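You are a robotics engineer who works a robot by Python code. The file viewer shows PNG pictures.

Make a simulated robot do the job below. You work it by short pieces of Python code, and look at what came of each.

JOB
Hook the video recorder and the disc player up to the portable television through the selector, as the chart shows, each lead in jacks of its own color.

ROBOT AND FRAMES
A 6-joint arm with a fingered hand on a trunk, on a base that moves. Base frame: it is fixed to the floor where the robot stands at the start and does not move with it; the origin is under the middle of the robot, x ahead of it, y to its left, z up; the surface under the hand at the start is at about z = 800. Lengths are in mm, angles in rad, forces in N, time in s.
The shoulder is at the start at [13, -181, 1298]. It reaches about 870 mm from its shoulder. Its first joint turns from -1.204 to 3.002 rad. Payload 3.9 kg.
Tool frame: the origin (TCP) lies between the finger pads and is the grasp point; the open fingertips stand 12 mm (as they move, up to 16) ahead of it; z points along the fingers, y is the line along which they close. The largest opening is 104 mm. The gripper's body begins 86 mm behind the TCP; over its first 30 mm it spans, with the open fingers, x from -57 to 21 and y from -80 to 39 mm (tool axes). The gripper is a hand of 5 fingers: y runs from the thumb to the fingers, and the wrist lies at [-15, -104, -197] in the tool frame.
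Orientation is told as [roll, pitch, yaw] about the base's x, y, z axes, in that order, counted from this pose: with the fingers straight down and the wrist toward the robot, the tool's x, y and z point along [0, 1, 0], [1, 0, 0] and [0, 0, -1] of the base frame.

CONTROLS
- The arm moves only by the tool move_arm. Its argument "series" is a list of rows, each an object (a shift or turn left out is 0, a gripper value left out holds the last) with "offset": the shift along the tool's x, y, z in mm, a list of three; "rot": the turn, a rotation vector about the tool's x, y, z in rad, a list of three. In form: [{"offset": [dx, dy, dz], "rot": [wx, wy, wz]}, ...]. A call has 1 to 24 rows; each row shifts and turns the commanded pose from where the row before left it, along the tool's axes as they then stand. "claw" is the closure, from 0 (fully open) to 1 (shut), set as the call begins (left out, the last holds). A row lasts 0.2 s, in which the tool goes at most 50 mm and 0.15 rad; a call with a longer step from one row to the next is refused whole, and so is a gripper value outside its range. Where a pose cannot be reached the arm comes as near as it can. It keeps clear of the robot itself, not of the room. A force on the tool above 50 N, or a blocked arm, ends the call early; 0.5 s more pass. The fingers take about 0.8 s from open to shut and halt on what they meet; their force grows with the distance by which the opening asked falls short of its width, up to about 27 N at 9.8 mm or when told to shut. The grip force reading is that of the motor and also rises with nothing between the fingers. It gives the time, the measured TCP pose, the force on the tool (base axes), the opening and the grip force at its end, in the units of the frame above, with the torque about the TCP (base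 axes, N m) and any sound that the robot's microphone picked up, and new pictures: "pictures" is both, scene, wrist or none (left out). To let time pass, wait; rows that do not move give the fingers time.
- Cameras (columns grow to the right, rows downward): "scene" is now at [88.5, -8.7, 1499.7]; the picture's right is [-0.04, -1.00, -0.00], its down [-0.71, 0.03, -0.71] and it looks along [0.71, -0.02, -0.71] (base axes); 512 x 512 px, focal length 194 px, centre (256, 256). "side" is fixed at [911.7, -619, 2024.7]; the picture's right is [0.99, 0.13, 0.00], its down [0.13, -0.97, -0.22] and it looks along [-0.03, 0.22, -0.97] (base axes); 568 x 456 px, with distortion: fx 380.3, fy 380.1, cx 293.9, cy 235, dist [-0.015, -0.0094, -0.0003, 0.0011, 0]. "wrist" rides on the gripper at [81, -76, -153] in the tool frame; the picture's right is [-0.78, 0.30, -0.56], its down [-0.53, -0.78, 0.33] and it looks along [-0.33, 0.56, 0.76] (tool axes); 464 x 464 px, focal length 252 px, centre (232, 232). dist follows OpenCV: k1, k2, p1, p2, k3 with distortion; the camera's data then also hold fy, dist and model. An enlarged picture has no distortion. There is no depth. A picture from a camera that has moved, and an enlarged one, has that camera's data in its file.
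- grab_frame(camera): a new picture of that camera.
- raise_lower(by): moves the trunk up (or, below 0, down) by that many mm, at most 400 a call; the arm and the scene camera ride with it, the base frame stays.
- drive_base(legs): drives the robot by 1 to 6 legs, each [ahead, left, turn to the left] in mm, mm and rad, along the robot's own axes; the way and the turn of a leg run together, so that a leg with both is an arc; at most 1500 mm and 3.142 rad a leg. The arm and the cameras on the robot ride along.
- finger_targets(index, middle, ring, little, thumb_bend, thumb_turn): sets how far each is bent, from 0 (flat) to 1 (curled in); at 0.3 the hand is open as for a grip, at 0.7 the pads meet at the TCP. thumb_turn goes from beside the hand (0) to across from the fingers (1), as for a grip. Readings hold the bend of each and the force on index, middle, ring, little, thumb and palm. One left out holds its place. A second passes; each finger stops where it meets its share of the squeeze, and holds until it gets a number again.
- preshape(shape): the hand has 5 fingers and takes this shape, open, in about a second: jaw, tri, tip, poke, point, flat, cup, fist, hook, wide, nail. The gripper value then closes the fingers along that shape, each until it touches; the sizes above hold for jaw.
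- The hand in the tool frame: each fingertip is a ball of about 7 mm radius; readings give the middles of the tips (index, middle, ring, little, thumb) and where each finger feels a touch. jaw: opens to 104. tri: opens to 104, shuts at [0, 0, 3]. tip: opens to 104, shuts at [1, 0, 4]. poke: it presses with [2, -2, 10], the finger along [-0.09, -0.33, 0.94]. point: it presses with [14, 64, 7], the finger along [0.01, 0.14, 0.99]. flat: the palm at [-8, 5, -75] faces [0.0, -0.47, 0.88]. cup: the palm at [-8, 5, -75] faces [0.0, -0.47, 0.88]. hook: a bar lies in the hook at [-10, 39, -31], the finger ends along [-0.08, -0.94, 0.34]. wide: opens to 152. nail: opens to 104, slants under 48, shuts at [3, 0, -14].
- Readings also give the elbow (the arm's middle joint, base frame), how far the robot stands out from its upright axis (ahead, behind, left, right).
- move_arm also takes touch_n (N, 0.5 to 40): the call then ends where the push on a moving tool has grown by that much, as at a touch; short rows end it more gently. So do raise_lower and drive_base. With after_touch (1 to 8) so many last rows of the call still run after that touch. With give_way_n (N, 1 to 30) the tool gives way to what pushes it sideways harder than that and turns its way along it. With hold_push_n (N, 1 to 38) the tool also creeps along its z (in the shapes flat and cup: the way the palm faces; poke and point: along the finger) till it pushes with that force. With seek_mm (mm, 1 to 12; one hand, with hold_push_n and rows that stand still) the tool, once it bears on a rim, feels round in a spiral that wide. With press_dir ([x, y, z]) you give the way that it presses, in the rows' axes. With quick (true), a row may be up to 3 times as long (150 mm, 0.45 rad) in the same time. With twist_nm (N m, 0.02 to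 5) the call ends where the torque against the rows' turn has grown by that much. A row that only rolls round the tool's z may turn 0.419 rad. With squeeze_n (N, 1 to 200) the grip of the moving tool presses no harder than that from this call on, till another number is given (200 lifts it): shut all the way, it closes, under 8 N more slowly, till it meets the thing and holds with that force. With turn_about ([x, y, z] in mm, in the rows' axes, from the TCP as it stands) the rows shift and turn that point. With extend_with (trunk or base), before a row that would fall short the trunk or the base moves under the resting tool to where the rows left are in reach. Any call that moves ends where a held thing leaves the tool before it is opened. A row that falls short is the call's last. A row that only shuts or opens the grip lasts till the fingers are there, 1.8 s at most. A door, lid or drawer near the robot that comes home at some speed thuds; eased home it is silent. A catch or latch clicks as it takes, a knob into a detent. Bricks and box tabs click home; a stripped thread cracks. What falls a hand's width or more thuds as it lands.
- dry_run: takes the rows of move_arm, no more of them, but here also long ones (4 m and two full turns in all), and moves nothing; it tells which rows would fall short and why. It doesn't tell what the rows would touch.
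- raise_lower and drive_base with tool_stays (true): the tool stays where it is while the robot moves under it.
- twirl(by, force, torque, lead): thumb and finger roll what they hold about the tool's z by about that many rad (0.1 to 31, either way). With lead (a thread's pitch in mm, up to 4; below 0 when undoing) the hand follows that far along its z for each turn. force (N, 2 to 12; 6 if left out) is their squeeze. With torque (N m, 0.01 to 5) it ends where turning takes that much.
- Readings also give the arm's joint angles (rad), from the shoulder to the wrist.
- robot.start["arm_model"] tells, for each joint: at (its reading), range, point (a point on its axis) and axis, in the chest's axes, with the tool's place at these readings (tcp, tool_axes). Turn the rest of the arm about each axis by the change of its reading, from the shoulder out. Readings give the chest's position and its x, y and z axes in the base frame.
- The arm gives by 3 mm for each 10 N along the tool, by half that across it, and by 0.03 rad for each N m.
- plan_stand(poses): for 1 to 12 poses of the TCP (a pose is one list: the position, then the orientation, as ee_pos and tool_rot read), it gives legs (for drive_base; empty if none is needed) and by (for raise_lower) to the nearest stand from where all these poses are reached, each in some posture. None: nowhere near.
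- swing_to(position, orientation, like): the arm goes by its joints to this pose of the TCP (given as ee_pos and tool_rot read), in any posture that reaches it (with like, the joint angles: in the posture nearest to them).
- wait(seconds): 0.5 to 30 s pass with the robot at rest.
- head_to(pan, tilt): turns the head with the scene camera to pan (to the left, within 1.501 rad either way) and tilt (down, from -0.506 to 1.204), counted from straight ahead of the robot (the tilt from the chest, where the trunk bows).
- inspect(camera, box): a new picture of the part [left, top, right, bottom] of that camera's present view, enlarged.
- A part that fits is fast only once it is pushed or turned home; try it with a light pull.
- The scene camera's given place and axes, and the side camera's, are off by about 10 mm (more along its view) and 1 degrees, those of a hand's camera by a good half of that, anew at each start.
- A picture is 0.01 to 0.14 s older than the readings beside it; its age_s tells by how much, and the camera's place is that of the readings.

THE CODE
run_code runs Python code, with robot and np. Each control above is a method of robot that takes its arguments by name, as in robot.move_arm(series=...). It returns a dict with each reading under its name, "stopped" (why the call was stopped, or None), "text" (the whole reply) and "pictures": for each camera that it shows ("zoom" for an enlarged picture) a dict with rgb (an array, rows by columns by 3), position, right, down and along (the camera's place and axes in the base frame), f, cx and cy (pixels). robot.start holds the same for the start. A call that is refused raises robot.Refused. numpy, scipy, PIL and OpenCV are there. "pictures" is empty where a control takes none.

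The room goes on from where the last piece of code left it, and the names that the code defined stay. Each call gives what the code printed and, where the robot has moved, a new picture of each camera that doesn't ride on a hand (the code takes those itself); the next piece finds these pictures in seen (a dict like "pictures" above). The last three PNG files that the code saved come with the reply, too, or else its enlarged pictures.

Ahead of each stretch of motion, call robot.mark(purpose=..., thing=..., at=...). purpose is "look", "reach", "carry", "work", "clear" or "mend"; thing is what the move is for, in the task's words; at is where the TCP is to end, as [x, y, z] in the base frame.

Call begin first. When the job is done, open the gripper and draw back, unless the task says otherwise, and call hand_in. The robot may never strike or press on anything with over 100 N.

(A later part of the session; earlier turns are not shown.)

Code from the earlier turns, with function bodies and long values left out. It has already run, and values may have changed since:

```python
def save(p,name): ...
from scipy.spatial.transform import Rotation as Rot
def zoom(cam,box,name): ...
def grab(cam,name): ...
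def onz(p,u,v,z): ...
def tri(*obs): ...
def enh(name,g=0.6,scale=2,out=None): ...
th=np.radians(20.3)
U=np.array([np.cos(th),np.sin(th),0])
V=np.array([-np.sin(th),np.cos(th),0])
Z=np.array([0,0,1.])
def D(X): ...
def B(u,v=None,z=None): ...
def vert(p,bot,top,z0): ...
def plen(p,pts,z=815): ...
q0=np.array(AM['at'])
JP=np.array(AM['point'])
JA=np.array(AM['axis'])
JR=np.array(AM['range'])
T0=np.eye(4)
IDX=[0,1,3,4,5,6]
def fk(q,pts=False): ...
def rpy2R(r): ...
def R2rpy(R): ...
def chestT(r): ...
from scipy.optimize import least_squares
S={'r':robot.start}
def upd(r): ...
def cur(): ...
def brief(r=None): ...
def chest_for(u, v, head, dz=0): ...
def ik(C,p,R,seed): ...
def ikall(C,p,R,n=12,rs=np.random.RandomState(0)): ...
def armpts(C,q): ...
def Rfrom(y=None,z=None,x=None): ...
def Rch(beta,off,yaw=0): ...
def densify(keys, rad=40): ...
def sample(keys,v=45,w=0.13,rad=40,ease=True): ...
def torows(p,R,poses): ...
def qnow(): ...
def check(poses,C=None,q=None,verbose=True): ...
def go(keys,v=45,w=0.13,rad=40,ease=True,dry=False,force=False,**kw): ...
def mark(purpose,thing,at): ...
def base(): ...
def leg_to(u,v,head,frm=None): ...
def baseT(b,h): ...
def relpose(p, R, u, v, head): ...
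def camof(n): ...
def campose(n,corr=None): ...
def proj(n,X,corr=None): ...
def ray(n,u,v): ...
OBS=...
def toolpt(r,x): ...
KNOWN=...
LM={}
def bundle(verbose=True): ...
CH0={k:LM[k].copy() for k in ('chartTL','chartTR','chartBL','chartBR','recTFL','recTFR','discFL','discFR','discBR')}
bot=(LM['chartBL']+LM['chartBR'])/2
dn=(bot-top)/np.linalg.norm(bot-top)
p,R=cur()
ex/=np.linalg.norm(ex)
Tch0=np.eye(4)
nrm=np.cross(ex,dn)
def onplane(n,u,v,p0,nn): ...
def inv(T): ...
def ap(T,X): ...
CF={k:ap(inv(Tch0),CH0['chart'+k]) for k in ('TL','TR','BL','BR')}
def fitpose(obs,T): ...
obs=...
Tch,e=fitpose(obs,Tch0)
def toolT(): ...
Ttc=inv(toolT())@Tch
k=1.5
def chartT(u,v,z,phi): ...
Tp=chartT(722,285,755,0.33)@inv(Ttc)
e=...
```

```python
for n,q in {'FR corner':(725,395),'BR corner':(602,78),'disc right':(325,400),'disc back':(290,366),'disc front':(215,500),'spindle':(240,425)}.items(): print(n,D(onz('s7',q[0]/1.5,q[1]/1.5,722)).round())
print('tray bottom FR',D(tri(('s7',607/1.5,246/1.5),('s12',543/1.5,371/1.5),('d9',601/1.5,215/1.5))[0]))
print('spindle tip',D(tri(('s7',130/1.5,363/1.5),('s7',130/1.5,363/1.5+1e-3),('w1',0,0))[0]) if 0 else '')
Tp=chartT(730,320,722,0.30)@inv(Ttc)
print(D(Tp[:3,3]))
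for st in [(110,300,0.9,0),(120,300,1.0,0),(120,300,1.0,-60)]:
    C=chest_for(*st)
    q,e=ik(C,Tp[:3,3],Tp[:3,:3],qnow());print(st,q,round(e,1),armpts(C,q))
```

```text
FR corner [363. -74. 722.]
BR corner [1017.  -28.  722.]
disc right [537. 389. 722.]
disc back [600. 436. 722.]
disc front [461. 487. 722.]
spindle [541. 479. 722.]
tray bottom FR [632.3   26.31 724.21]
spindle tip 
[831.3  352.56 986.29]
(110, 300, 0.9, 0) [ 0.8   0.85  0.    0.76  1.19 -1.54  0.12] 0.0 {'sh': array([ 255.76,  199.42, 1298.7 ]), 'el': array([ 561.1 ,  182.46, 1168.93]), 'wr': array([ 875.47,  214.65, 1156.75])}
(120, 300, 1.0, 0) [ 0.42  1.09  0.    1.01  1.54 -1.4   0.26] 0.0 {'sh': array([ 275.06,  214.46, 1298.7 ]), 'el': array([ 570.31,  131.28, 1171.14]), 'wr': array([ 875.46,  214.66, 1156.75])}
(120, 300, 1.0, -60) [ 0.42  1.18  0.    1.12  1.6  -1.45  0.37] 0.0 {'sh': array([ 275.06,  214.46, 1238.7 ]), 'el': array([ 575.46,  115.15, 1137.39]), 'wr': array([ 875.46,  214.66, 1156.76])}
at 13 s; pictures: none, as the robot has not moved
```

```python
l1=leg_to(72,40,0.62);l2=leg_to(110,300,0.9,frm=(B(72,40,0),th+0.62))
mark('carry','chart',Tp[:3,3])
r=upd(robot.drive_base(legs=[l1,l2]));brief();print('base',D(base()[0]),base()[1]-th)
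zoom('scene',[270,170,512,412],'s13');enh('s13',0.8,1.5)
zoom('side',[150,0,400,200],'d13');enh('d13',0.8,1.5)
```

```text
t 17.3 stop None D [ 764.1  373.2 1208.5] rpy [0.601, 0.282, 0.92] F [ 0.4 -0.4 -3.4] M [0.04, -0.06, -0.01] gap 0.0 ff [15.2, 7.4, 3.6, 0.0, 25.4, 0.0] q [0.667, 1.19, 0.0, 1.63, 1.496, -1.649, 0.784]
base [111.52 297.17   0.  ] 0.896698161845151
at 17 s; pictures: scene, side, s13.png, d13.png
```

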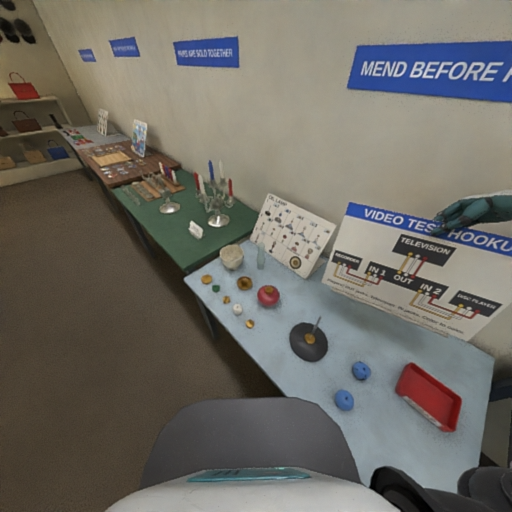

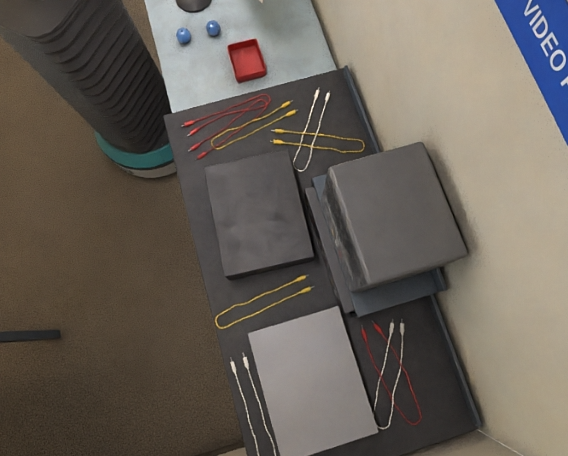

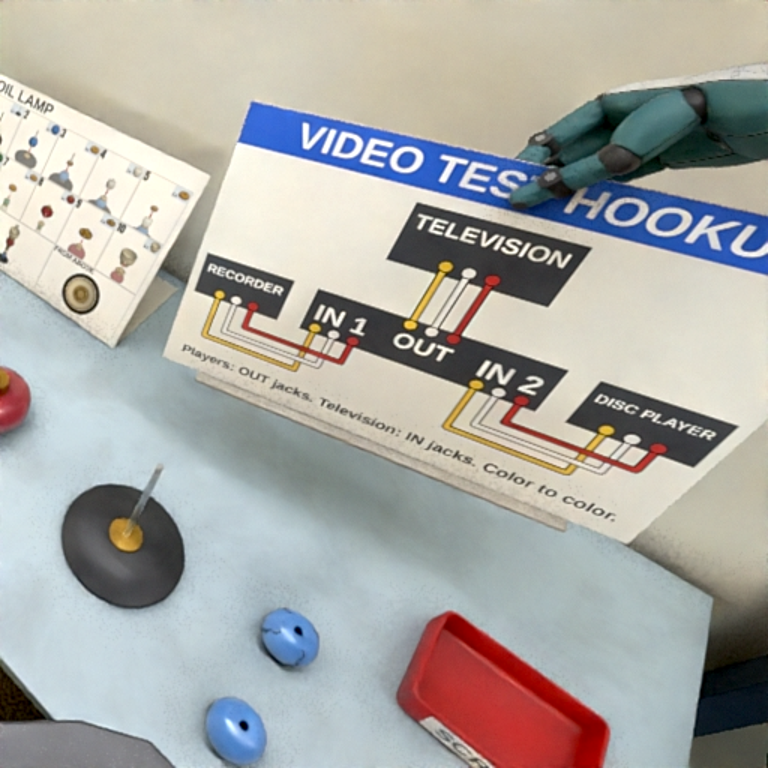

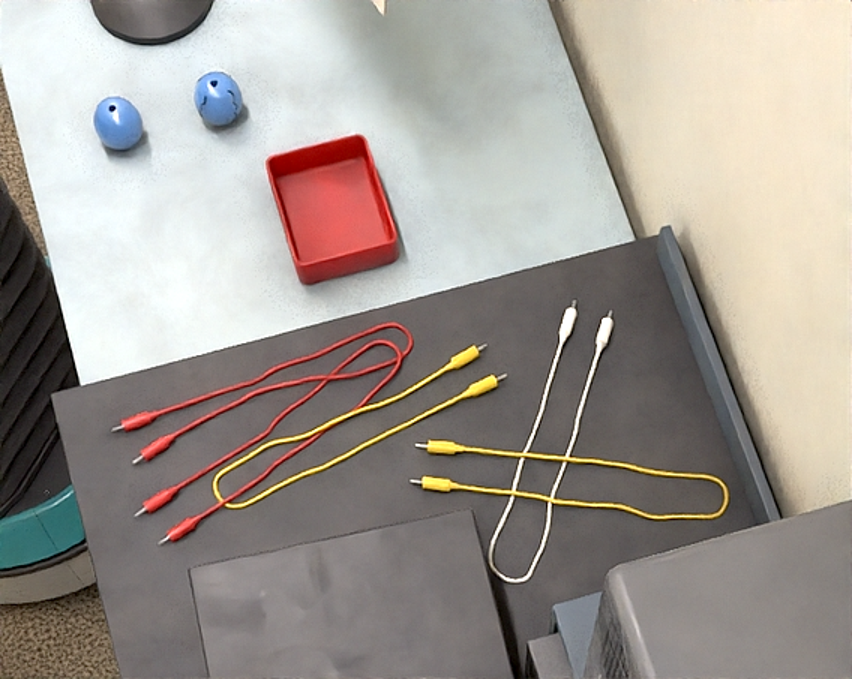

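```python
Tp=chartT(730,320,723,0.30)@inv(Ttc)
pp,Rp=Tp[:3,3],Tp[:3,:3]
go([(pp+Z*90,Rp),(pp+Z*22,Rp)],v=35,w=0.06);brief()
r=go([(pp-Z*6,Rp)],v=5,ease=False,touch_n=3.0);brief()
r=upd(robot.wait(seconds=0.5));brief()
zoom('scene',[290,200,512,422],'s14');enh('s14',0.8,1.5)
```

```text
t 20.0 stop None D [ 829.4  352.2 1008.6] rpy [0.708, 0.4, 0.953] F [-0.  -0.1 -3.4] M [0.08, -0.07, 0.03] gap 1.1 ff [11.1, 10.4, 3.4, 0.0, 23.5, 0.0] q [0.728, 0.897, 0.0, 0.948, 1.258, -1.571, 0.255]
STOPPED stopped in row 6: the force on the tool changed by as much as was asked; the commanded pose now lies on the row's line, as far along as the tool got
t 22.0 stop stopped in row 6: the force on the tool changed by as much as was asked; the commanded pose now lies on the row's line, as far along as the tool got D [834.6 351.9 985.8] rpy [0.696, 0.407, 0.949] F [ 0.2  0.6 -1.7] M [0.1, -0.06, 0.05] gap 0.1 ff [11.3, 9.2, 2.8, 0.0, 21.9, 0.1] q [0.768, 0.857, 0.0, 0.841, 1.197, -1.548, 0.18]
t 22.5 stop None D [833.9 351.7 984.6] rpy [0.699, 0.409, 0.952] F [ 0.2  1.7 -2.1] M [0.08, -0.06, -0.02] gap 0.1 ff [11.3, 9.0, 2.6, 0.0, 21.8, 0.1] q [0.761, 0.86, 0.0, 0.848, 1.206, -1.546, 0.182]
at 22 s; pictures: scene, side, s14.png
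```

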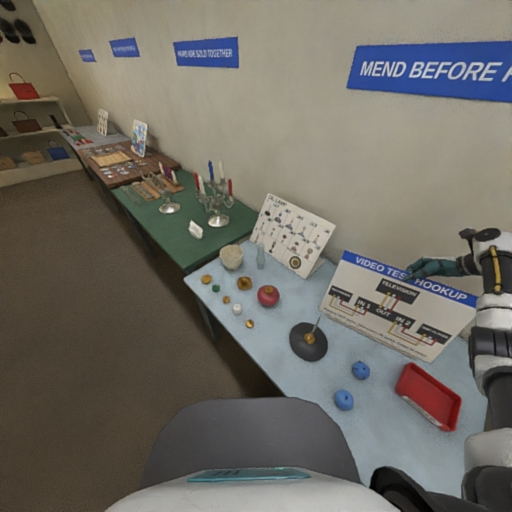

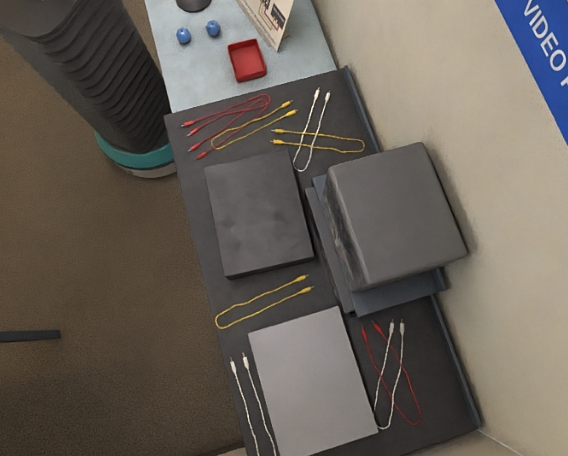

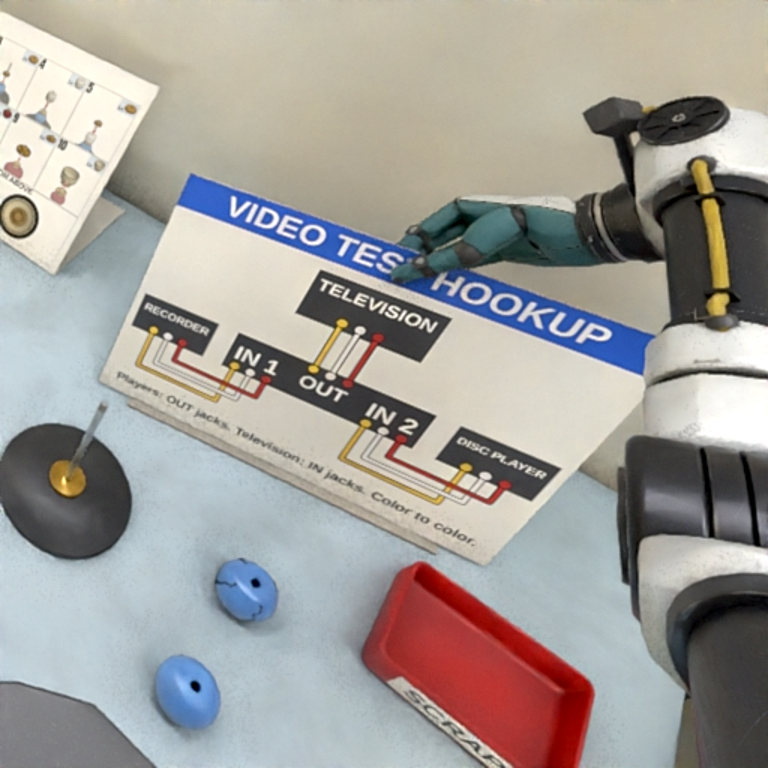

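```python
k=1.5
obs=[('s14',a/k,b/k,CF[n]) for n,a,b in [('TL',191,174),('BL',99,382),('BR',484,566),('tvY',342,323),('tvR',378,338),('recY',154,330),('dR',505,485),('dY',466,467),('i1R',266,380),('i2R',401,439)]]
Tc,e=fitpose(obs,toolT()@Ttc);print(e,D(Tc[:3,3]),np.degrees(Rot.from_matrix(Tch0[:3,:3].T@Tc[:3,:3]).as_euler('xyz')))
print([D(ap(Tc,[x,y,-9.5])).round() for x in (-169,169) for y in (-8,92)])
```

```text
0.4008200286210582 [740.62 320.48 724.81] [ 1.44 -0.02 18.99]
[array([677., 477., 715.]), array([771., 511., 718.]), array([790., 159., 715.]), array([884., 192., 718.])]
at 22 s; pictures: none, as the robot has not moved
```

```python
p,R=cur()
upc=Tc[:3,:3]@np.array([0,0.378,0.926])
mark('clear','chart',p+upc*50+Z*30)
r=upd(robot.move_arm(series=[{'offset':list(R.T@(-Z*1.5))},{},{}],claw=0.45));brief()
go([(p+upc*45,R),(p+upc*50+Z*45-U*10,R)],v=30);brief()
zoom('scene',[290,200,512,422],'s14');enh('s14',0.8,1.2)
```

```text
t 23.5 stop None D [833.8 352.  984.4] rpy [0.701, 0.4, 0.953] F [-0.1 -0.4  0.2] M [0.03, 0.03, -0.02] gap 50.2 ff [0.1, 0.0, 0.0, 0.1, 0.0, 0.0] q [0.756, 0.862, 0.0, 0.85, 1.215, -1.539, 0.178]
t 25.1 stop None D [ 840.4  358.4 1078.1] rpy [0.699, 0.41, 0.951] F [ 1.  -0.3 -0.3] M [0.0, 0.02, 0.04] gap 55.7 ff [0.0, 0.1, 0.1, 0.0, 0.0, 0.0] q [0.927, 0.883, 0.0, 0.902, 1.15, -1.716, 0.29]
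at 25 s; pictures: scene, side, s14.png
```

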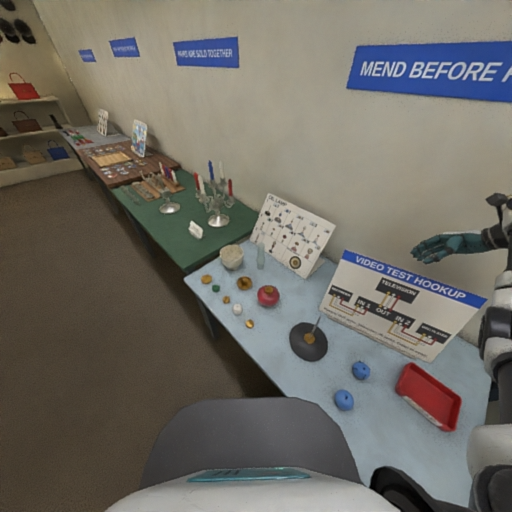

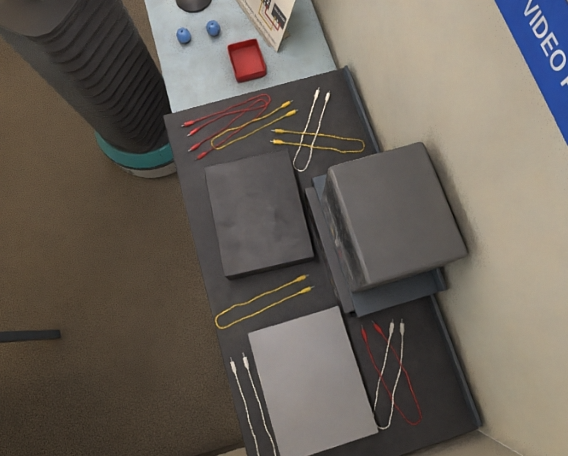

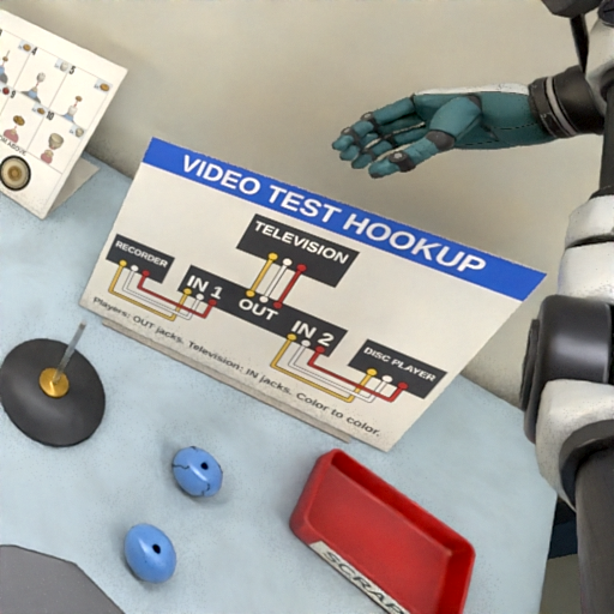

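```python
CHPARK=Tc.copy()
AX=JA/np.maximum(np.linalg.norm(JA,axis=1,keepdims=True),1e-9)
def rotm(w,t):
    K=np.array([[0,-w[2],w[1]],[w[2],0,-w[0]],[-w[1],w[0],0]]);return np.eye(3)+np.sin(t)*K+(1-np.cos(t))*K@K
def crs(a,b): return np.array([a[1]*b[2]-a[2]*b[1],a[2]*b[0]-a[0]*b[2],a[0]*b[1]-a[1]*b[0]])
def sp1(w,p,q):
    p=p-w*(w@p);q=q-w*(w@q);return np.arctan2(w@crs(p,q),p@q)
def sp2(w1,w2,p,q):
    c=w1@w2;a=(c*(w2@p)-w1@q)/(c*c-1);b=(c*(w1@q)-w2@p)/(c*c-1);n=crs(w1,w2)
    g=(p@p-a*a-b*b-2*a*b*c)/(n@n)
    if g<0: return []
    return [(sp1(w1,z,q),sp1(w2,p,z)) for z in (a*w1+b*w2+s*np.sqrt(g)*n for s in (1,-1))]
WT=(inv(T0)@np.r_[JP[5],1])[:3]
def wrap(x,i):
    for k in (0,-1,1):
        y=x+2*np.pi*k
        if JR[i,0]<=y<=JR[i,1]: return y
    return None
def aik(C,p,R):
    Rc_=C[:3,:3];Rt=Rc_.T@R;W=Rc_.T@(p-C[:3,3])+Rt@WT;Sx=JP[1]
    w=AX[3];a=JP[5]-JP[3];b=Sx-JP[3];h=w@(a-b);ap_=a-w*(w@a);bp=b-w*(w@b)
    c=(ap_@ap_+bp@bp-((W-Sx)@(W-Sx)-h*h))/(2*np.linalg.norm(ap_)*np.linalg.norm(bp))
    if abs(c)>1: return []
    out=[]
    for s in (1,-1):
        d3=sp1(w,a,b)+s*np.arccos(c);q3=wrap(q0[3]+d3,3)
        if q3 is None: continue
        R3=rotm(w,d3);v=JP[3]+R3@a-Sx
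        for d0,d1 in sp2(AX[0],AX[1],v,W-Sx):
            qa,qb=wrap(q0[0]+d0,0),wrap(q0[1]+d1,1)
            if qa is None or qb is None: continue
            M=(rotm(AX[0],d0)@rotm(AX[1],d1)@R3).T@Rt@T0[:3,:3].T
            for d4,d5 in sp2(AX[4],AX[5],AX[6],M@AX[6]):
                N=(rotm(AX[4],d4)@rotm(AX[5],d5)).T@M;e=crs(AX[6],AX[5]);d6=sp1(AX[6],e,N@e)
                qs=[wrap(q0[i]+d,i) for i,d in ((4,d4),(5,d5),(6,d6))]
                if None in qs: continue
                out.append(np.array([qa,qb,0,q3]+qs))
    return out
def margin(q): return min((q[IDX]-JR[IDX,0]).min(),(JR[IDX,1]-q[IDX]).min(),q[3]-0.35)
def adir(ang,pitch=0): return (np.cos(ang)*U+np.sin(ang)*V)*np.cos(pitch)+Z*np.sin(pitch)
def Rplug(ang,al,roll=0):
    a=adir(ang);R=Rfrom(x=a*np.cos(al)+Z*np.sin(al),z=a*np.sin(al)-Z*np.cos(al))
    return rotm(a,roll)@R
print(aik(chestT(S['r']),*cur()),qnow())
k=1.5;PL={}
for n,a,b in [('red1',(111,430),(160,411)),('red2',(133,463),(176,435)),('red3',(134,515),(179,488)),('red4',(158,543),(203,518)),('yA1',(487,345),(446,368)),('yA2',(507,375),(463,398)),('yB1',(415,446),(465,449)),('yB2',(409,482),(461,486)),('wA1',(575,299),(562,343)),('wA2',(611,310),(599,353))]:
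    A=onz('d13',a[0]/k,a[1]/k,806);Bk=onz('d13',b[0]/k,b[1]/k,806);d=D(A-Bk);ang=np.arctan2(d[1],d[0]);PL[n]=(A-27*adir(ang),ang);print(n,D(PL[n][0]).round(),round(np.degrees(ang)))
for n,p,a,b in [('yC1','d6',(441,222),(385,244)),('yC2','d6',(463,268),(405,291)),('wB1','d3',(59,227),(67,258)),('wB2','d3',(83,219),(90,250)),('rC1','d3',(305,166),(313,197)),('rC2','d3',(323,157),(343,183)),('wC1','d3',(362,156),(359,187)),('wC2','d3',(380,155),(380,186))]:
    A=onz(p,*a,806);Bk=onz(p,*b,806);d=D(A-Bk);ang=np.arctan2(d[1],d[0]);PL[n]=(A-27*adir(ang),ang);print(n,D(PL[n][0]).round(),round(np.degrees(ang)))
al=0.45
TG={n:(PL[n][0],Rplug(PL[n][1],al)) for n in ('red1','red2','red3','red4','yA1','yA2','yB1','yB2','wA1','wA2')}
TG['i1y']=(B(757,-543,843),Rplug(0.07,al));TG['oR']=(B(771,-747,843),Rplug(0.07,al));TG['tvR']=(B(805,-747,955),Rplug(0.07,0.62))
Rpull=rotm(V,-0.2)@Rfrom(y=U,z=-Z);TG['pull']=(B(760,-550,885),Rpull)
groups=[('red1','red2'),('red3','red4'),('yA1','yA2'),('yB1','yB2'),('wA1','wA2'),('i1y',),('oR',),('tvR',),('pull',)]
def score(C,n):
    best=-1;bq=None
    for q in aik(C,*TG[n]):
        m=margin(q)
        if m>best:
            a=armpts(C,q)
            if a['el'][2]>900 or (a['el'][0]<280 and a['el'][2]>800): best,bq=m,q
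    return best,bq
res=[]
for u in (90,130):
  for v in range(-500,-50,50):
    if np.hypot(387-u,max(0,-153-v,v+118))<300: continue
    for hd in (0,0.3,0.6,0.9):
      for dz in (0,-100,-200):
        C=chest_for(u,v,hd,dz);sc=[max(score(C,n)[0] for n in g) for g in groups]
        res.append((sum(min(s,0.3) for s in sc),(u,v,hd,dz),np.round(sc,2)))
res.sort(key=lambda x:-x[0])
for r_ in res[:12]: print(r_[1],r_[2])
```

```text
[array([ 0.99,  0.83,  0.  ,  0.76,  1.07, -1.67,  0.2 ]), array([ 0.99,  0.83,  0.  ,  0.76, -2.08,  1.67, -2.94])] [ 0.93  0.88  0.    0.9   1.15 -1.72  0.29]
red1 [ 432. -154.  806.] -169
red2 [ 447. -190.  806.] -156
red3 [ 439. -250.  806.] -158
red4 [ 459. -287.  806.] -161
yA1 [ 786. -155.  806.] 20
yA2 [ 799. -193.  806.] 18
yB1 [ 739. -253.  806.] 164
yB2 [ 724. -292.  806.] 163
wA1 [ 904. -136.  806.] 62
wA2 [ 939. -157.  806.] 63
yC1 [ 702. -773.  806.] 9
yC2 [ 711. -813.  806.] 9
wB1 [ 441. -991.  806.] 95
wB2 [ 480. -987.  806.] 92
rC1 [ 856. -984.  806.] 90
rC2 [ 900. -973.  806.] 114
wC1 [ 943. -986.  806.] 69
wC2 [ 975. -992.  806.] 74
(90, -250, 0.6, 0) [ 0.2   0.21  0.38 -1.   -1.    0.48  0.67  0.45  0.62]
(90, -250, 0.9, 0) [ 0.59  0.68  0.46  0.07  0.06  0.22  0.06 -1.   -1.  ]
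(90, -200, 0.6, -100) [-1.    0.32  0.38  0.31  0.4   0.44  0.51 -1.   -1.  ]
(90, -200, 0.6, 0) [ 0.24  0.29  0.47 -1.   -1.    0.58  0.42  0.61 -1.  ]
(90, -300, 0.6, 0) [ 0.2   0.16 -1.   -1.   -1.    0.4   0.77  0.45  0.82]
(90, -350, 0.6, 0) [ 0.23  0.13 -1.   -1.   -1.    0.35  0.73  0.52  0.78]
(90, -500, 0.6, 0) [ 0.14  0.21 -1.   -1.   -1.    0.31  0.44  0.34  0.78]
(90, -450, 0.6, 0) [ 0.18  0.15 -1.   -1.   -1.    0.31  0.51  0.43  0.76]
(90, -400, 0.6, 0) [ 0.18  0.13 -1.   -1.   -1.    0.32  0.61  0.56  0.76]
(130, -500, 0.9, 0) [ 0.32  0.32 -1.    0.36 -1.    0.06  0.11 -1.    0.48]
(130, -450, 0.6, 0) [ 0.12  0.11 -1.   -1.   -1.    0.24  0.45  0.38  0.6 ]
(130, -350, 0.6, 0) [ 0.18  0.11 -1.    0.19 -1.    0.28  0.58 -1.    0.63]
at 25 s; pictures: none, as the robot has not moved
```

```python
def score(C,n,T=None):
    best=-1;bq=None
    for q in aik(C,*(T or TG[n])):
        m=margin(q)
        if q[5]<0 and m>best:
            a=armpts(C,q)
            if a['el'][2]>900 or (a['el'][0]<280 and a['el'][2]>800): best,bq=m,q
    return best,bq
res=[]
for u in (90,110,130):
  for v in range(-360,-120,30):
    if np.hypot(387-u,max(0,-153-v,v+118))<300: continue
    for hd in (0.4,0.5,0.6,0.7,0.8):
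      for dz in (0,-50,-100,-150):
        C=chest_for(u,v,hd,dz);sc=[max(score(C,n)[0] for n in g) for g in groups]
        res.append((sum(min(s,0.25) for s in sc),(u,v,hd,dz),np.round(sc,2)))
res.sort(key=lambda x:-x[0])
for r_ in res[:10]: print(r_[1],r_[2])
C=chest_for(*res[0][1])
for n in TG:
    m,q=score(C,n);print(n,round(m,2),q,None if q is None else armpts(C,q)['el'].round())
```

```text
(90, -210, 0.6, 0) [ 0.23  0.27  0.46 -1.   -1.    0.56  0.48  0.56  0.38]
(90, -240, 0.6, 0) [ 0.21  0.23  0.41 -1.   -1.    0.5   0.63  0.47  0.58]
(90, -210, 0.7, -50) [ 0.3   0.5   0.43  0.13  0.28  0.37  0.41 -1.   -1.  ]
(90, -270, 0.6, 0) [ 0.2   0.19  0.21 -1.   -1.    0.45  0.74  0.44  0.71]
(90, -210, 0.5, 0) [ 0.13  0.13  0.36 -1.   -1.    0.56  0.4   0.72  0.94]
(130, -330, 0.6, 0) [ 0.18  0.12  0.18  0.24 -1.    0.3   0.56 -1.    0.64]
(110, -270, 0.5, 0) [ 0.11  0.07  0.2  -1.   -1.    0.43  0.81  0.69  0.84]
(90, -240, 0.5, 0) [ 0.12  0.1   0.15 -1.   -1.    0.51  0.56  0.83  0.97]
(90, -210, 0.5, -50) [ 0.03  0.08  0.36 -1.   -1.    0.44  0.64  0.83  0.75]
(90, -240, 0.5, -50) [ 0.01  0.03  0.32 -1.   -1.    0.38  0.76  0.81  0.86]
red1 0.23 [ 0.04  0.16  0.    1.73  0.95 -1.78 -0.82] [ 265. -369.  974.]
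red2 0.08 [ 0.11  0.21  0.    1.63  0.99 -1.92 -1.02] [ 292. -371.  980.]
red3 0.19 [-0.04  0.38  0.    1.72  1.15 -1.81 -1.  ] [ 284. -440.  991.]
red4 0.27 [-0.06  0.5   0.    1.66  1.26 -1.73 -1.04] [ 299. -474. 1007.]
yA1 0.39 [ 0.64 -0.01  0.    0.9  -0.76 -1.37  2.07] [ 382. -222. 1052.]
yA2 0.46 [ 0.63  0.05  0.    0.92 -0.71 -1.37  2.07] [ 390. -242. 1049.]
yB1 -1 None None
yB2 -1 None None
wA1 -1 None None
wA2 -1 None None
i1y 0.56 [-0.02  0.76  0.    1.46 -0.01 -1.45  2.27] [ 349. -524. 1059.]
oR 0.48 [ 0.02  0.97  0.    0.83  0.27 -0.87  2.06] [ 381. -556. 1113.]
tvR 0.56 [-0.37  1.28  0.    1.12  0.47 -0.83  2.44] [ 374. -615. 1201.]
pull 0.38 [-0.77  1.41  0.    1.53 -0.05 -0.39  1.88] [ 370. -628. 1240.]
at 25 s; pictures: none, as the robot has not moved
```

```python
st=(85,-220,0.58)
Rpull=rotm(V,-0.15)@Rfrom(y=U,z=-Z)
print('check lean: z in desk axes',D(Rpull[:,2]))
Rpull=rotm(V,0.15)@Rfrom(y=U,z=-Z) if D(Rpull[:,2])[0]<0 else Rpull
print(D(Rpull[:,2]),score(chest_for(*st),0,(B(757,-550,885),Rpull)),score(chest_for(*st),0,(B(640,-550,885),Rpull)),score(chest_for(*st),0,(B(690,-540,1060),Rpull)))
for s2 in [(85,-240,0.5),(85,-230,0.52)]:
    print(s2,[score(chest_for(*s2),0,(B(*x),Rpull)) for x in [(757,-550,885),(640,-550,885),(690,-540,1060)]])
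```

```text
check lean: z in desk axes [ 0.15 -0.   -0.99]
[ 0.15 -0.   -0.99] (np.float64(0.6972921636311422), array([-0.45,  1.21,  0.  ,  1.51,  0.44, -0.51,  1.11])) (-1, None) (-1, None)
(85, -240, 0.5) [(np.float64(1.0015344724555255), array([-0.1 ,  0.95,  0.  ,  1.51,  0.48, -0.75,  0.69])), (-1, None), (-1, None)]
(85, -230, 0.52) [(np.float64(0.9687211725665732), array([-0.18,  1.01,  0.  ,  1.5 ,  0.5 , -0.68,  0.76])), (-1, None), (-1, None)]
at 25 s; pictures: none, as the robot has not moved
```

```python
st=(85,-235,0.28)
Rpull=rotm(V,-0.10)@Rfrom(y=U,z=-Z)
print([score(chest_for(*st),0,(B(*x),Rpull)) for x in [(757,-550,885),(640,-550,885),(700,-540,1060)]])
p1,R1=relpose(B(690,-535,1065),Rpull,*st);print(D(p1))
poses,Q,A=go([(p1,R1)],dry=True)
mark('reach','video recorder',B(757,-550,885))
go([(p1,R1)]);brief()
l1=leg_to(72,30,0.6);l2=leg_to(*st,frm=(B(72,30,0),th+0.6))
r=upd(robot.drive_base(legs=[l1,l2]));brief();print('base',D(base()[0]),base()[1]-th)
grab('wrist','w4');enh('w4',0.7,2)
zoom('scene',[330,190,512,372],'s15');enh('s15',0.7,2)
```

```text
[(np.float64(0.9623293687241372), array([ 0.38,  0.56,  0.  ,  1.33,  0.41, -1.01,  0.18])), (np.float64(0.6705622927455415), array([-0.14,  0.8 ,  0.  ,  1.84,  0.41, -0.97,  0.58])), (np.float64(0.6174337871604278), array([ 0.3 ,  0.87,  0.  ,  1.86,  0.61, -1.39,  0.47]))]
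[ 778.51  402.14 1065.  ]
n 8 max err 0.0 qmin [ 0.28  0.89  0.    1.02  0.61 -1.68  0.32] qmax [ 0.84  0.99  0.    1.92  1.18 -1.4   0.54] max dq 0.22 end [ 0.28  0.89  0.    1.92  0.61 -1.41  0.52] el [ 514.  100. 1105.] min el z 1105
t 27.9 stop None D [ 777.6  399.8 1063.4] rpy [-0.001, -0.096, 0.967] F [ 0.4  0.5 -0.7] M [0.02, 0.02, -0.01] gap 55.7 ff [0.0, 0.0, 0.0, 0.0, 0.0, 0.1] q [0.279, 0.892, 0.0, 1.934, 0.609, -1.415, 0.531]
t 33.2 stop None D [ 682.3 -537.1 1063.2] rpy [0.0, -0.099, 0.355] F [0.4 0.2 0.7] M [0.03, -0.02, -0.01] gap 55.7 ff [0.1, 0.0, 0.0, 0.0, 0.0, 0.0] q [0.274, 0.899, 0.0, 1.934, 0.613, -1.414, 0.534]
base [  75.92 -239.52    0.  ] 0.2876981618451511
at 33 s; pictures: scene, side, w4.png, s15.png
```

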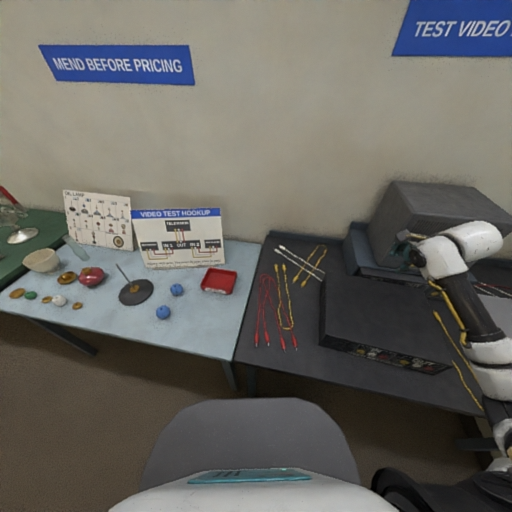

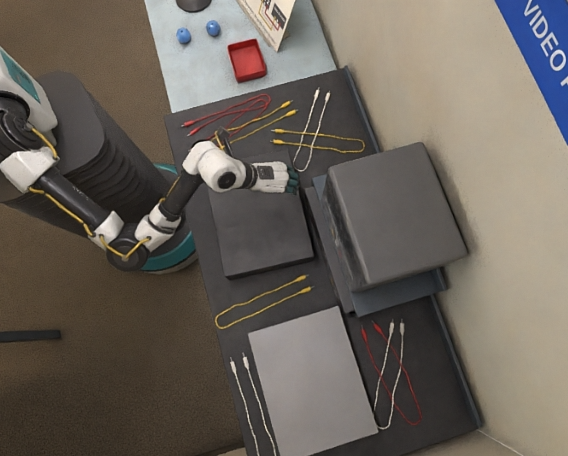

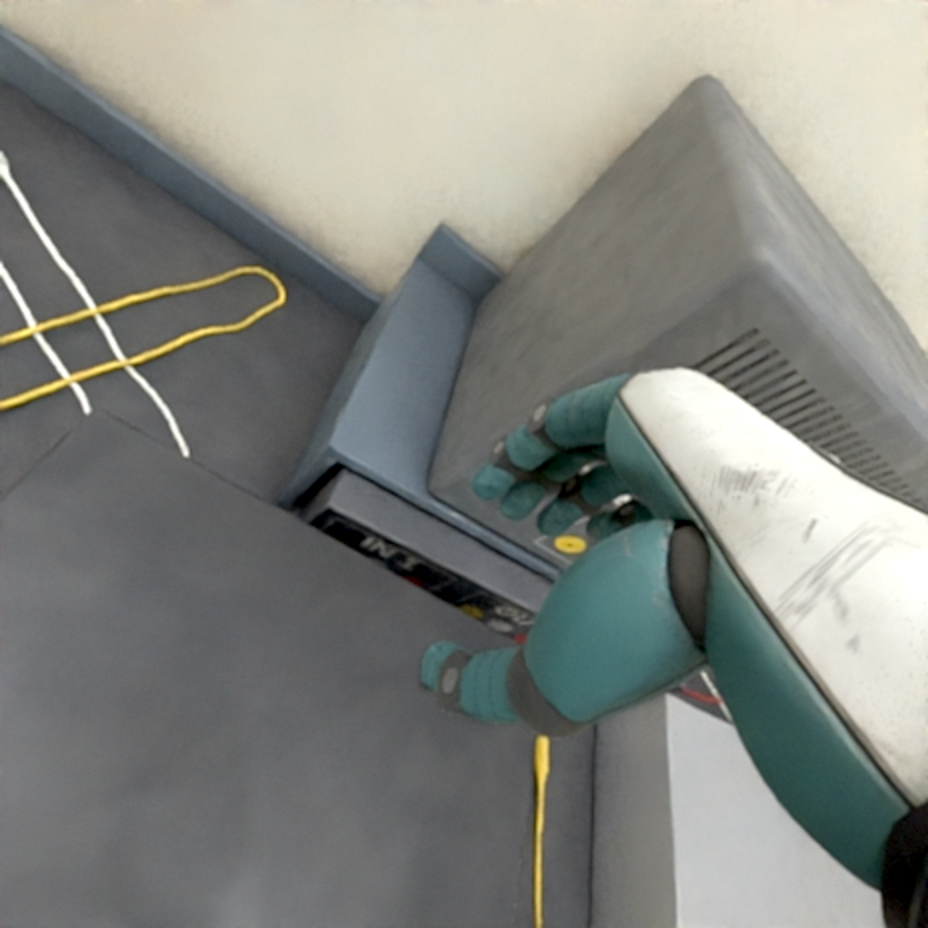

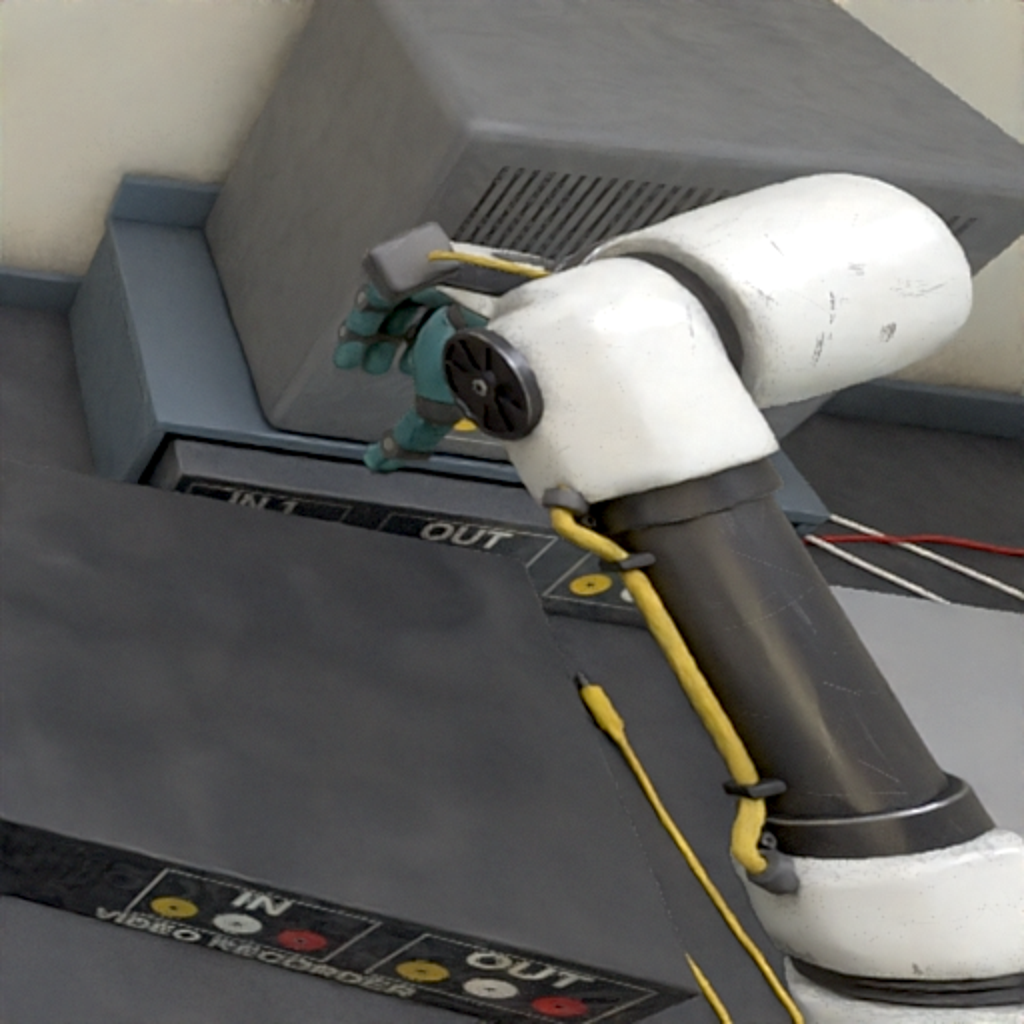

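```python
OBS['selTL']=[('d8',149.5,145),('w4',162.5,252.5),('s15',90,237)]
OBS['riserFL']+=[('w4',164.5,223),('s15',78.5,211)]
OBS['lipL']=[('w4',221,112),('s15',62,88)]
OBS['recTBL']=[('d1',330,226),('w4',46,205),('s4',330,113)]
OBS['recTBR']=[('d6',463,146),('s15',261,281.5)]
OBS['recTFR'].append(('s15',347.5,497))
OBS['tvY']=[('d4',250,342),('w4',285,272.5)]
OBS['i2Y']=[('d7',194.5,136.5),('s15',295,292.5)]
for n,q in zip(('rIy','rIw','rIr','rOy','rOw','rOr'),[(174,907),(238,924),(302,940),(422,971),(491,988),(559,1006)]): OBS[n].append(('s15',q[0]/2,q[1]/2))
KNOWN+=[('s15',174,177.5,toolpt(S['r'],S['r']['fingertips'][0]),2.5),('s15',190,229,toolpt(S['r'],S['r']['fingertips'][4]),2.5),('w4',245,241.5,toolpt(S['r'],S['r']['fingertips'][0]),2),('w4',221.5,332.5,toolpt(S['r'],S['r']['fingertips'][4]),3)]
bundle()
for n in ('selTL','riserFL','recTBL','recTBR','recTFL','recTFR','tvY','i2Y','rIy','rIw','rIr','rOy','rOw','rOr','red1','yA1','discFL'): print(n,D(LM[n]).round(1),tri(*OBS[n])[1])
r=upd(robot.finger_targets(index=0.64,middle=0.64,ring=0.64,little=0.64,thumb_bend=0.1,thumb_turn=0.45));print(r['fingertips'],r['bend'])
grab('wrist','w5')
```

```text
rms 0.51
scene [ 1.17 -4.43 -2.55] [-0.22 -0.24 -0.95]
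side [5.33 2.31 3.44] [-0.06  0.13 -0.23]
wrist [-4.5  -0.83  5.58] [ 0.3  -0.01  0.  ]
selTL [ 769.9 -510.6  888.9] [0.5, 0.8, 0.4]
riserFL [ 798.4 -488.8  911.4] [0.8, 0.5, 0.3, 1.3]
recTBL [ 747.  -368.2  892.2] [0.8, 2.0, 2.5]
recTBR [ 749.7 -726.   890.2] [0.9, 0.9]
recTFL [ 473.  -370.4  890. ] [1.7, 0.8, 0.3, 1.7]
recTFR [ 475.7 -727.5  890.4] [1.1, 0.2, 1.2]
tvY [ 813.  -678.8  950.3] [0.4, 0.4]
i2Y [ 790.4 -810.7  837.5] [0.3, 0.3]
rIy [ 474.3 -495.9  838.1] [0.9, 0.4, 1.0, 0.4]
rIw [ 472.9 -529.5  840.4] [0.7, 0.7, 0.3, 0.2]
rIr [ 474.1 -564.7  839. ] [0.9, 0.5, 0.7, 0.6]
rOy [ 473.8 -626.1  839.6] [0.6, 0.3, 0.3, 0.6]
rOw [ 475.3 -661.1  838.3] [0.2, 0.7, 0.8, 0.3]
rOr [ 471.5 -689.6  845.3] [0.4, 0.2, 0.5]
red1 [ 407.7 -159.6  805.6] [0.3, 0.9, 0.6]
yA1 [ 810.1 -147.8  805.4] [0.8, 0.1, 0.8]
discFL [ 510.5 -903.8  884.2] [0.4, 0.4]
[[7.0, 14.0, 3.7], [-11.4, 15.3, 3.9], [-25.9, 14.5, -0.3], [-42.2, 17.4, -12.3], [48.6, -73.0, -14.2]] [0.64, 0.64, 0.64, 0.64, 0.17, 0.66]
at 34 s; pictures: scene, side, w5.png
```

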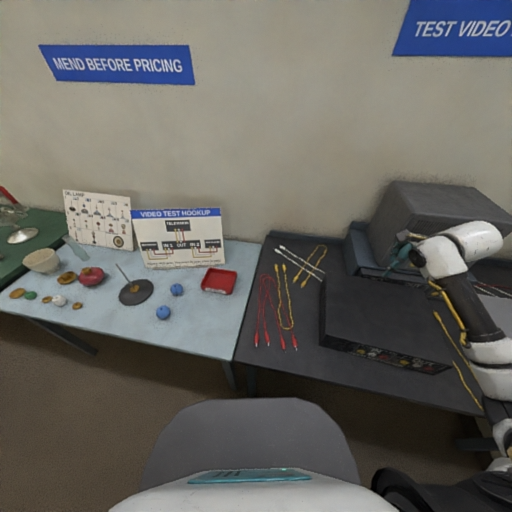

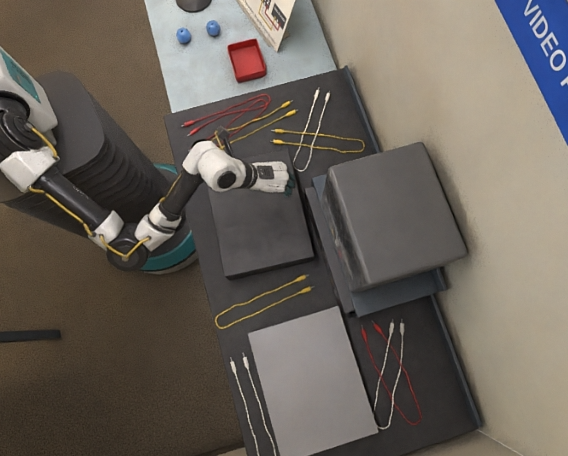

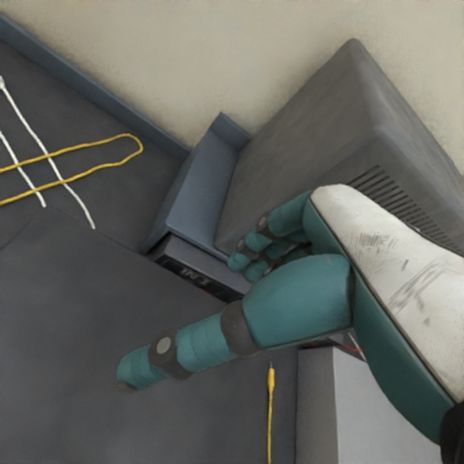

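```python
Rpull=Rfrom(y=adir(0.008),z=-Z)
mark('reach','video recorder',B(744,-537,883))
go([(B(735,-537,960),Rpull),(B(744,-537,910),Rpull)],v=40);brief();print(S['r']['fingertips'],S['r']['bend'])
print([D(toolpt(S['r'],f)).round(1) for f in S['r']['fingertips']])
zoom('wrist',[140,150,340,350],'w6');enh('w6',0.6,1.5)
```

```text
t 36.7 stop None D [ 744.1 -535.6  910. ] rpy [0.001, 0.006, 0.364] F [ 0.3 -0.  -0.2] M [0.0, -0.02, -0.01] gap 99.5 ff [0.0, 0.1, 0.0, 0.0, 0.0, 0.0] q [0.456, 0.531, 0.0, 1.353, 0.384, -1.189, 0.171]
[[7.0, 14.0, 3.7], [-11.4, 15.3, 3.9], [-25.9, 14.5, -0.3], [-42.2, 17.4, -12.3], [76.4, -66.9, -32.3]] [0.64, 0.64, 0.64, 0.64, 0.13, 0.43]
[array([ 758. , -528.5,  906.2]), array([ 759.5, -546.9,  906. ]), array([ 758.8, -561.4,  910.2]), array([ 762. , -577.7,  922.2]), array([ 676.6, -459.9,  942.8])]
at 37 s; pictures: scene, side, w6.png
```

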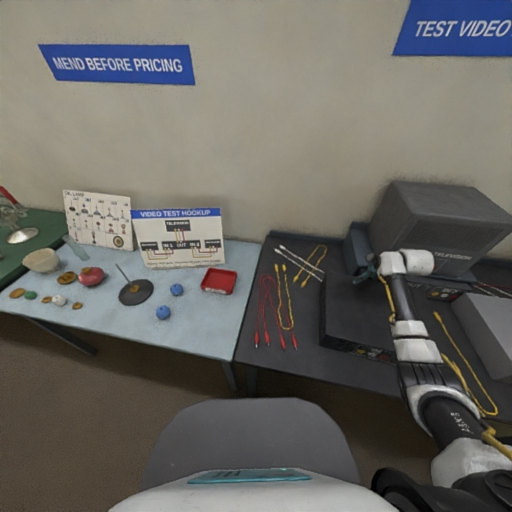

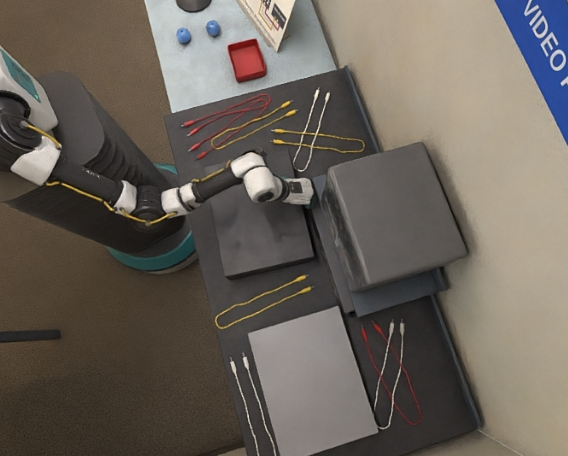

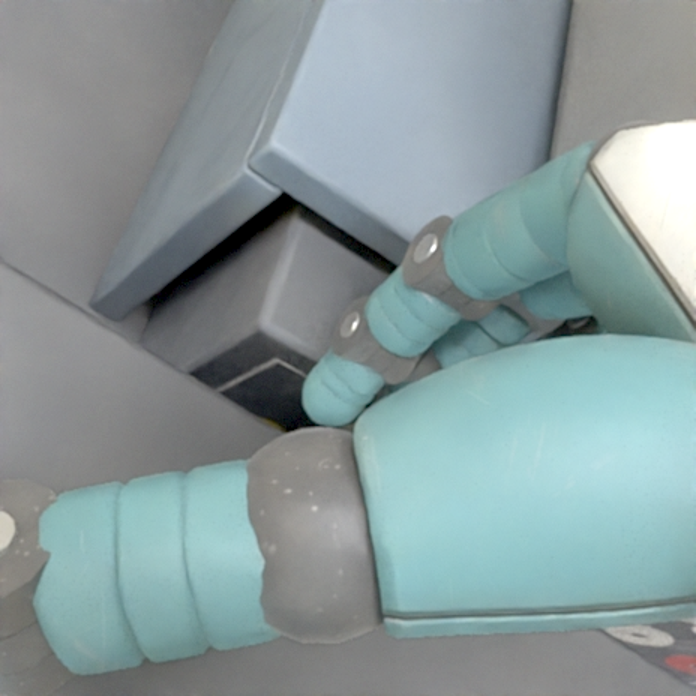

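```python
k=1.5
print('rec edge',D(onz('w6',2/k,260/k,890)),D(onz('w6',270/k,424/k,890)),'sel corner',D(onz('w6',262/k,326/k,889)),'riser',D(onz('w6',250/k,158/k,911)),'index',proj('w6',toolpt(S['r'],S['r']['fingertips'][0]))*k)
```

```text
rec edge [ 751.12 -458.01  890.  ] [ 751.5  -524.61  890.  ] sel corner [ 772.28 -514.09  889.  ] riser [ 792.61 -488.16  911.  ] index [333.31 390.54]
at 37 s; pictures: none, as the robot has not moved
```

```python
OBS['selTL'].append(('w6',262/1.5,326/1.5));OBS['riserFL'].append(('w6',250/1.5,158/1.5))
r=go([(B(746.5,-537,900),Rpull),(B(746.5,-537,882),Rpull)],v=6,ease=False,touch_n=6);brief()
if not r['stopped']:
    mark('work','video recorder',B(628,-537,882))
    r=go([(B(718,-537,882),Rpull)],v=5,ease=False,touch_n=30);brief();print(r['fingertips'],r['bend'])
```

```text
STOPPED stopped in row 5: the force on the tool changed by as much as was asked; the commanded pose now lies on the row's line, as far along as the tool got
t 38.2 stop stopped in row 5: the force on the tool changed by as much as was asked; the commanded pose now lies on the row's line, as far along as the tool got D [ 746.2 -539.9  898.7] rpy [-0.006, -0.01, 0.363] F [-5.2 -0.1  4.7] M [-0.01, -0.08, -0.05] gap 101.0 ff [0.1, 6.6, 0.0, 0.0, 0.0, 0.0] q [0.456, 0.522, 0.0, 1.311, 0.374, -1.14, 0.155]
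at 38 s; pictures: scene, side
```

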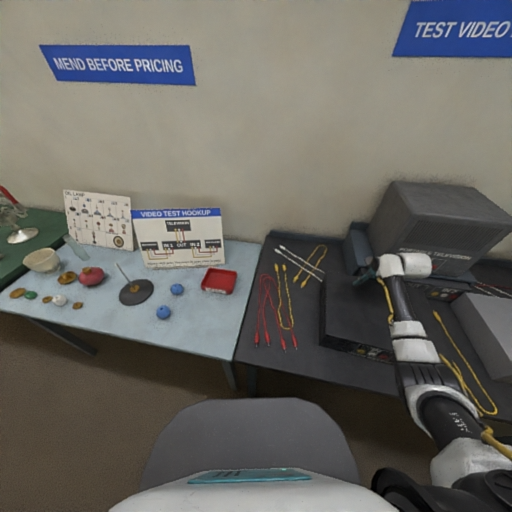

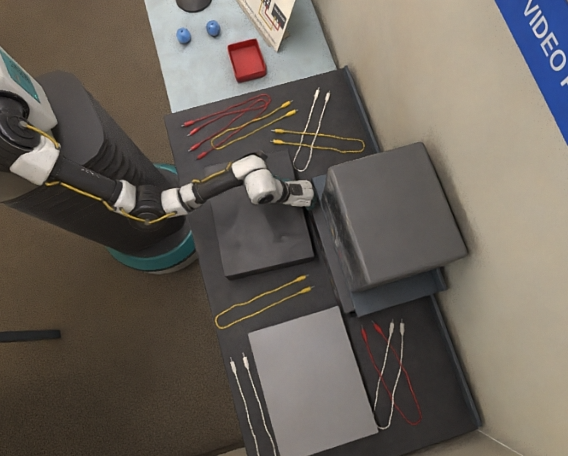

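```python
print(r['text'])
zoom('wrist',[180,190,300,310],'w7');enh('w7',0.6,1.3)
zoom('scene',[340,230,430,320],'s16');enh('s16',0.6,1.3)
```

```text
t: 38.2
ee_pos: [887.2, -247.5, 898.7]
tool_rot: [-0.006, -0.01, 0.363]
force: [-4.8, -1.9, 4.7]
moment: [-0.01, -0.08, -0.05]
finger_gap: 101.0
finger_force: 3.2
shape: fingers
bend: [0.64, 0.64, 0.64, 0.64, 0.11, 0.43]
finger forces: [0.1, 6.6, 0.0, 0.0, 0.0, 0.0]
fingertips: [[5.2, 16.4, 4.4], [-11.4, 15.3, 3.9], [-25.9, 14.5, -0.3], [-42.2, 17.4, -12.3], [76.6, -67.7, -33.3]]
touch: [-, [-10.7, 25.7, 4.5], -, -, -]
joint angles: [0.456, 0.522, 0.0, 1.311, 0.374, -1.14, 0.155]
elbow: [490.9, -374.2, 1052.7]
joints allow a turn about the tool's z of: [1.571, -1.047]
trunk travel left (down, up): [-400.0, 57.0]
robot x, y, heading: [154.3, -198.3, 0.642]
stands out: [608.0, 298.0, 284.0, 545.0]
chest position: [133.8, -215.0, 1297.1]
chest axes: [[0.8012, 0.5984, -0.0094], [-0.5984, 0.8012, 0.0027], [0.0092, 0.0035, 1.0]]
head pan, tilt: [-0.037, 0.775]
stopped in row 5: the force on the tool changed by as much as was asked; the commanded pose now lies on the row's line, as far along as the tool got
at 38 s; pictures: w7.png, s16.png
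```

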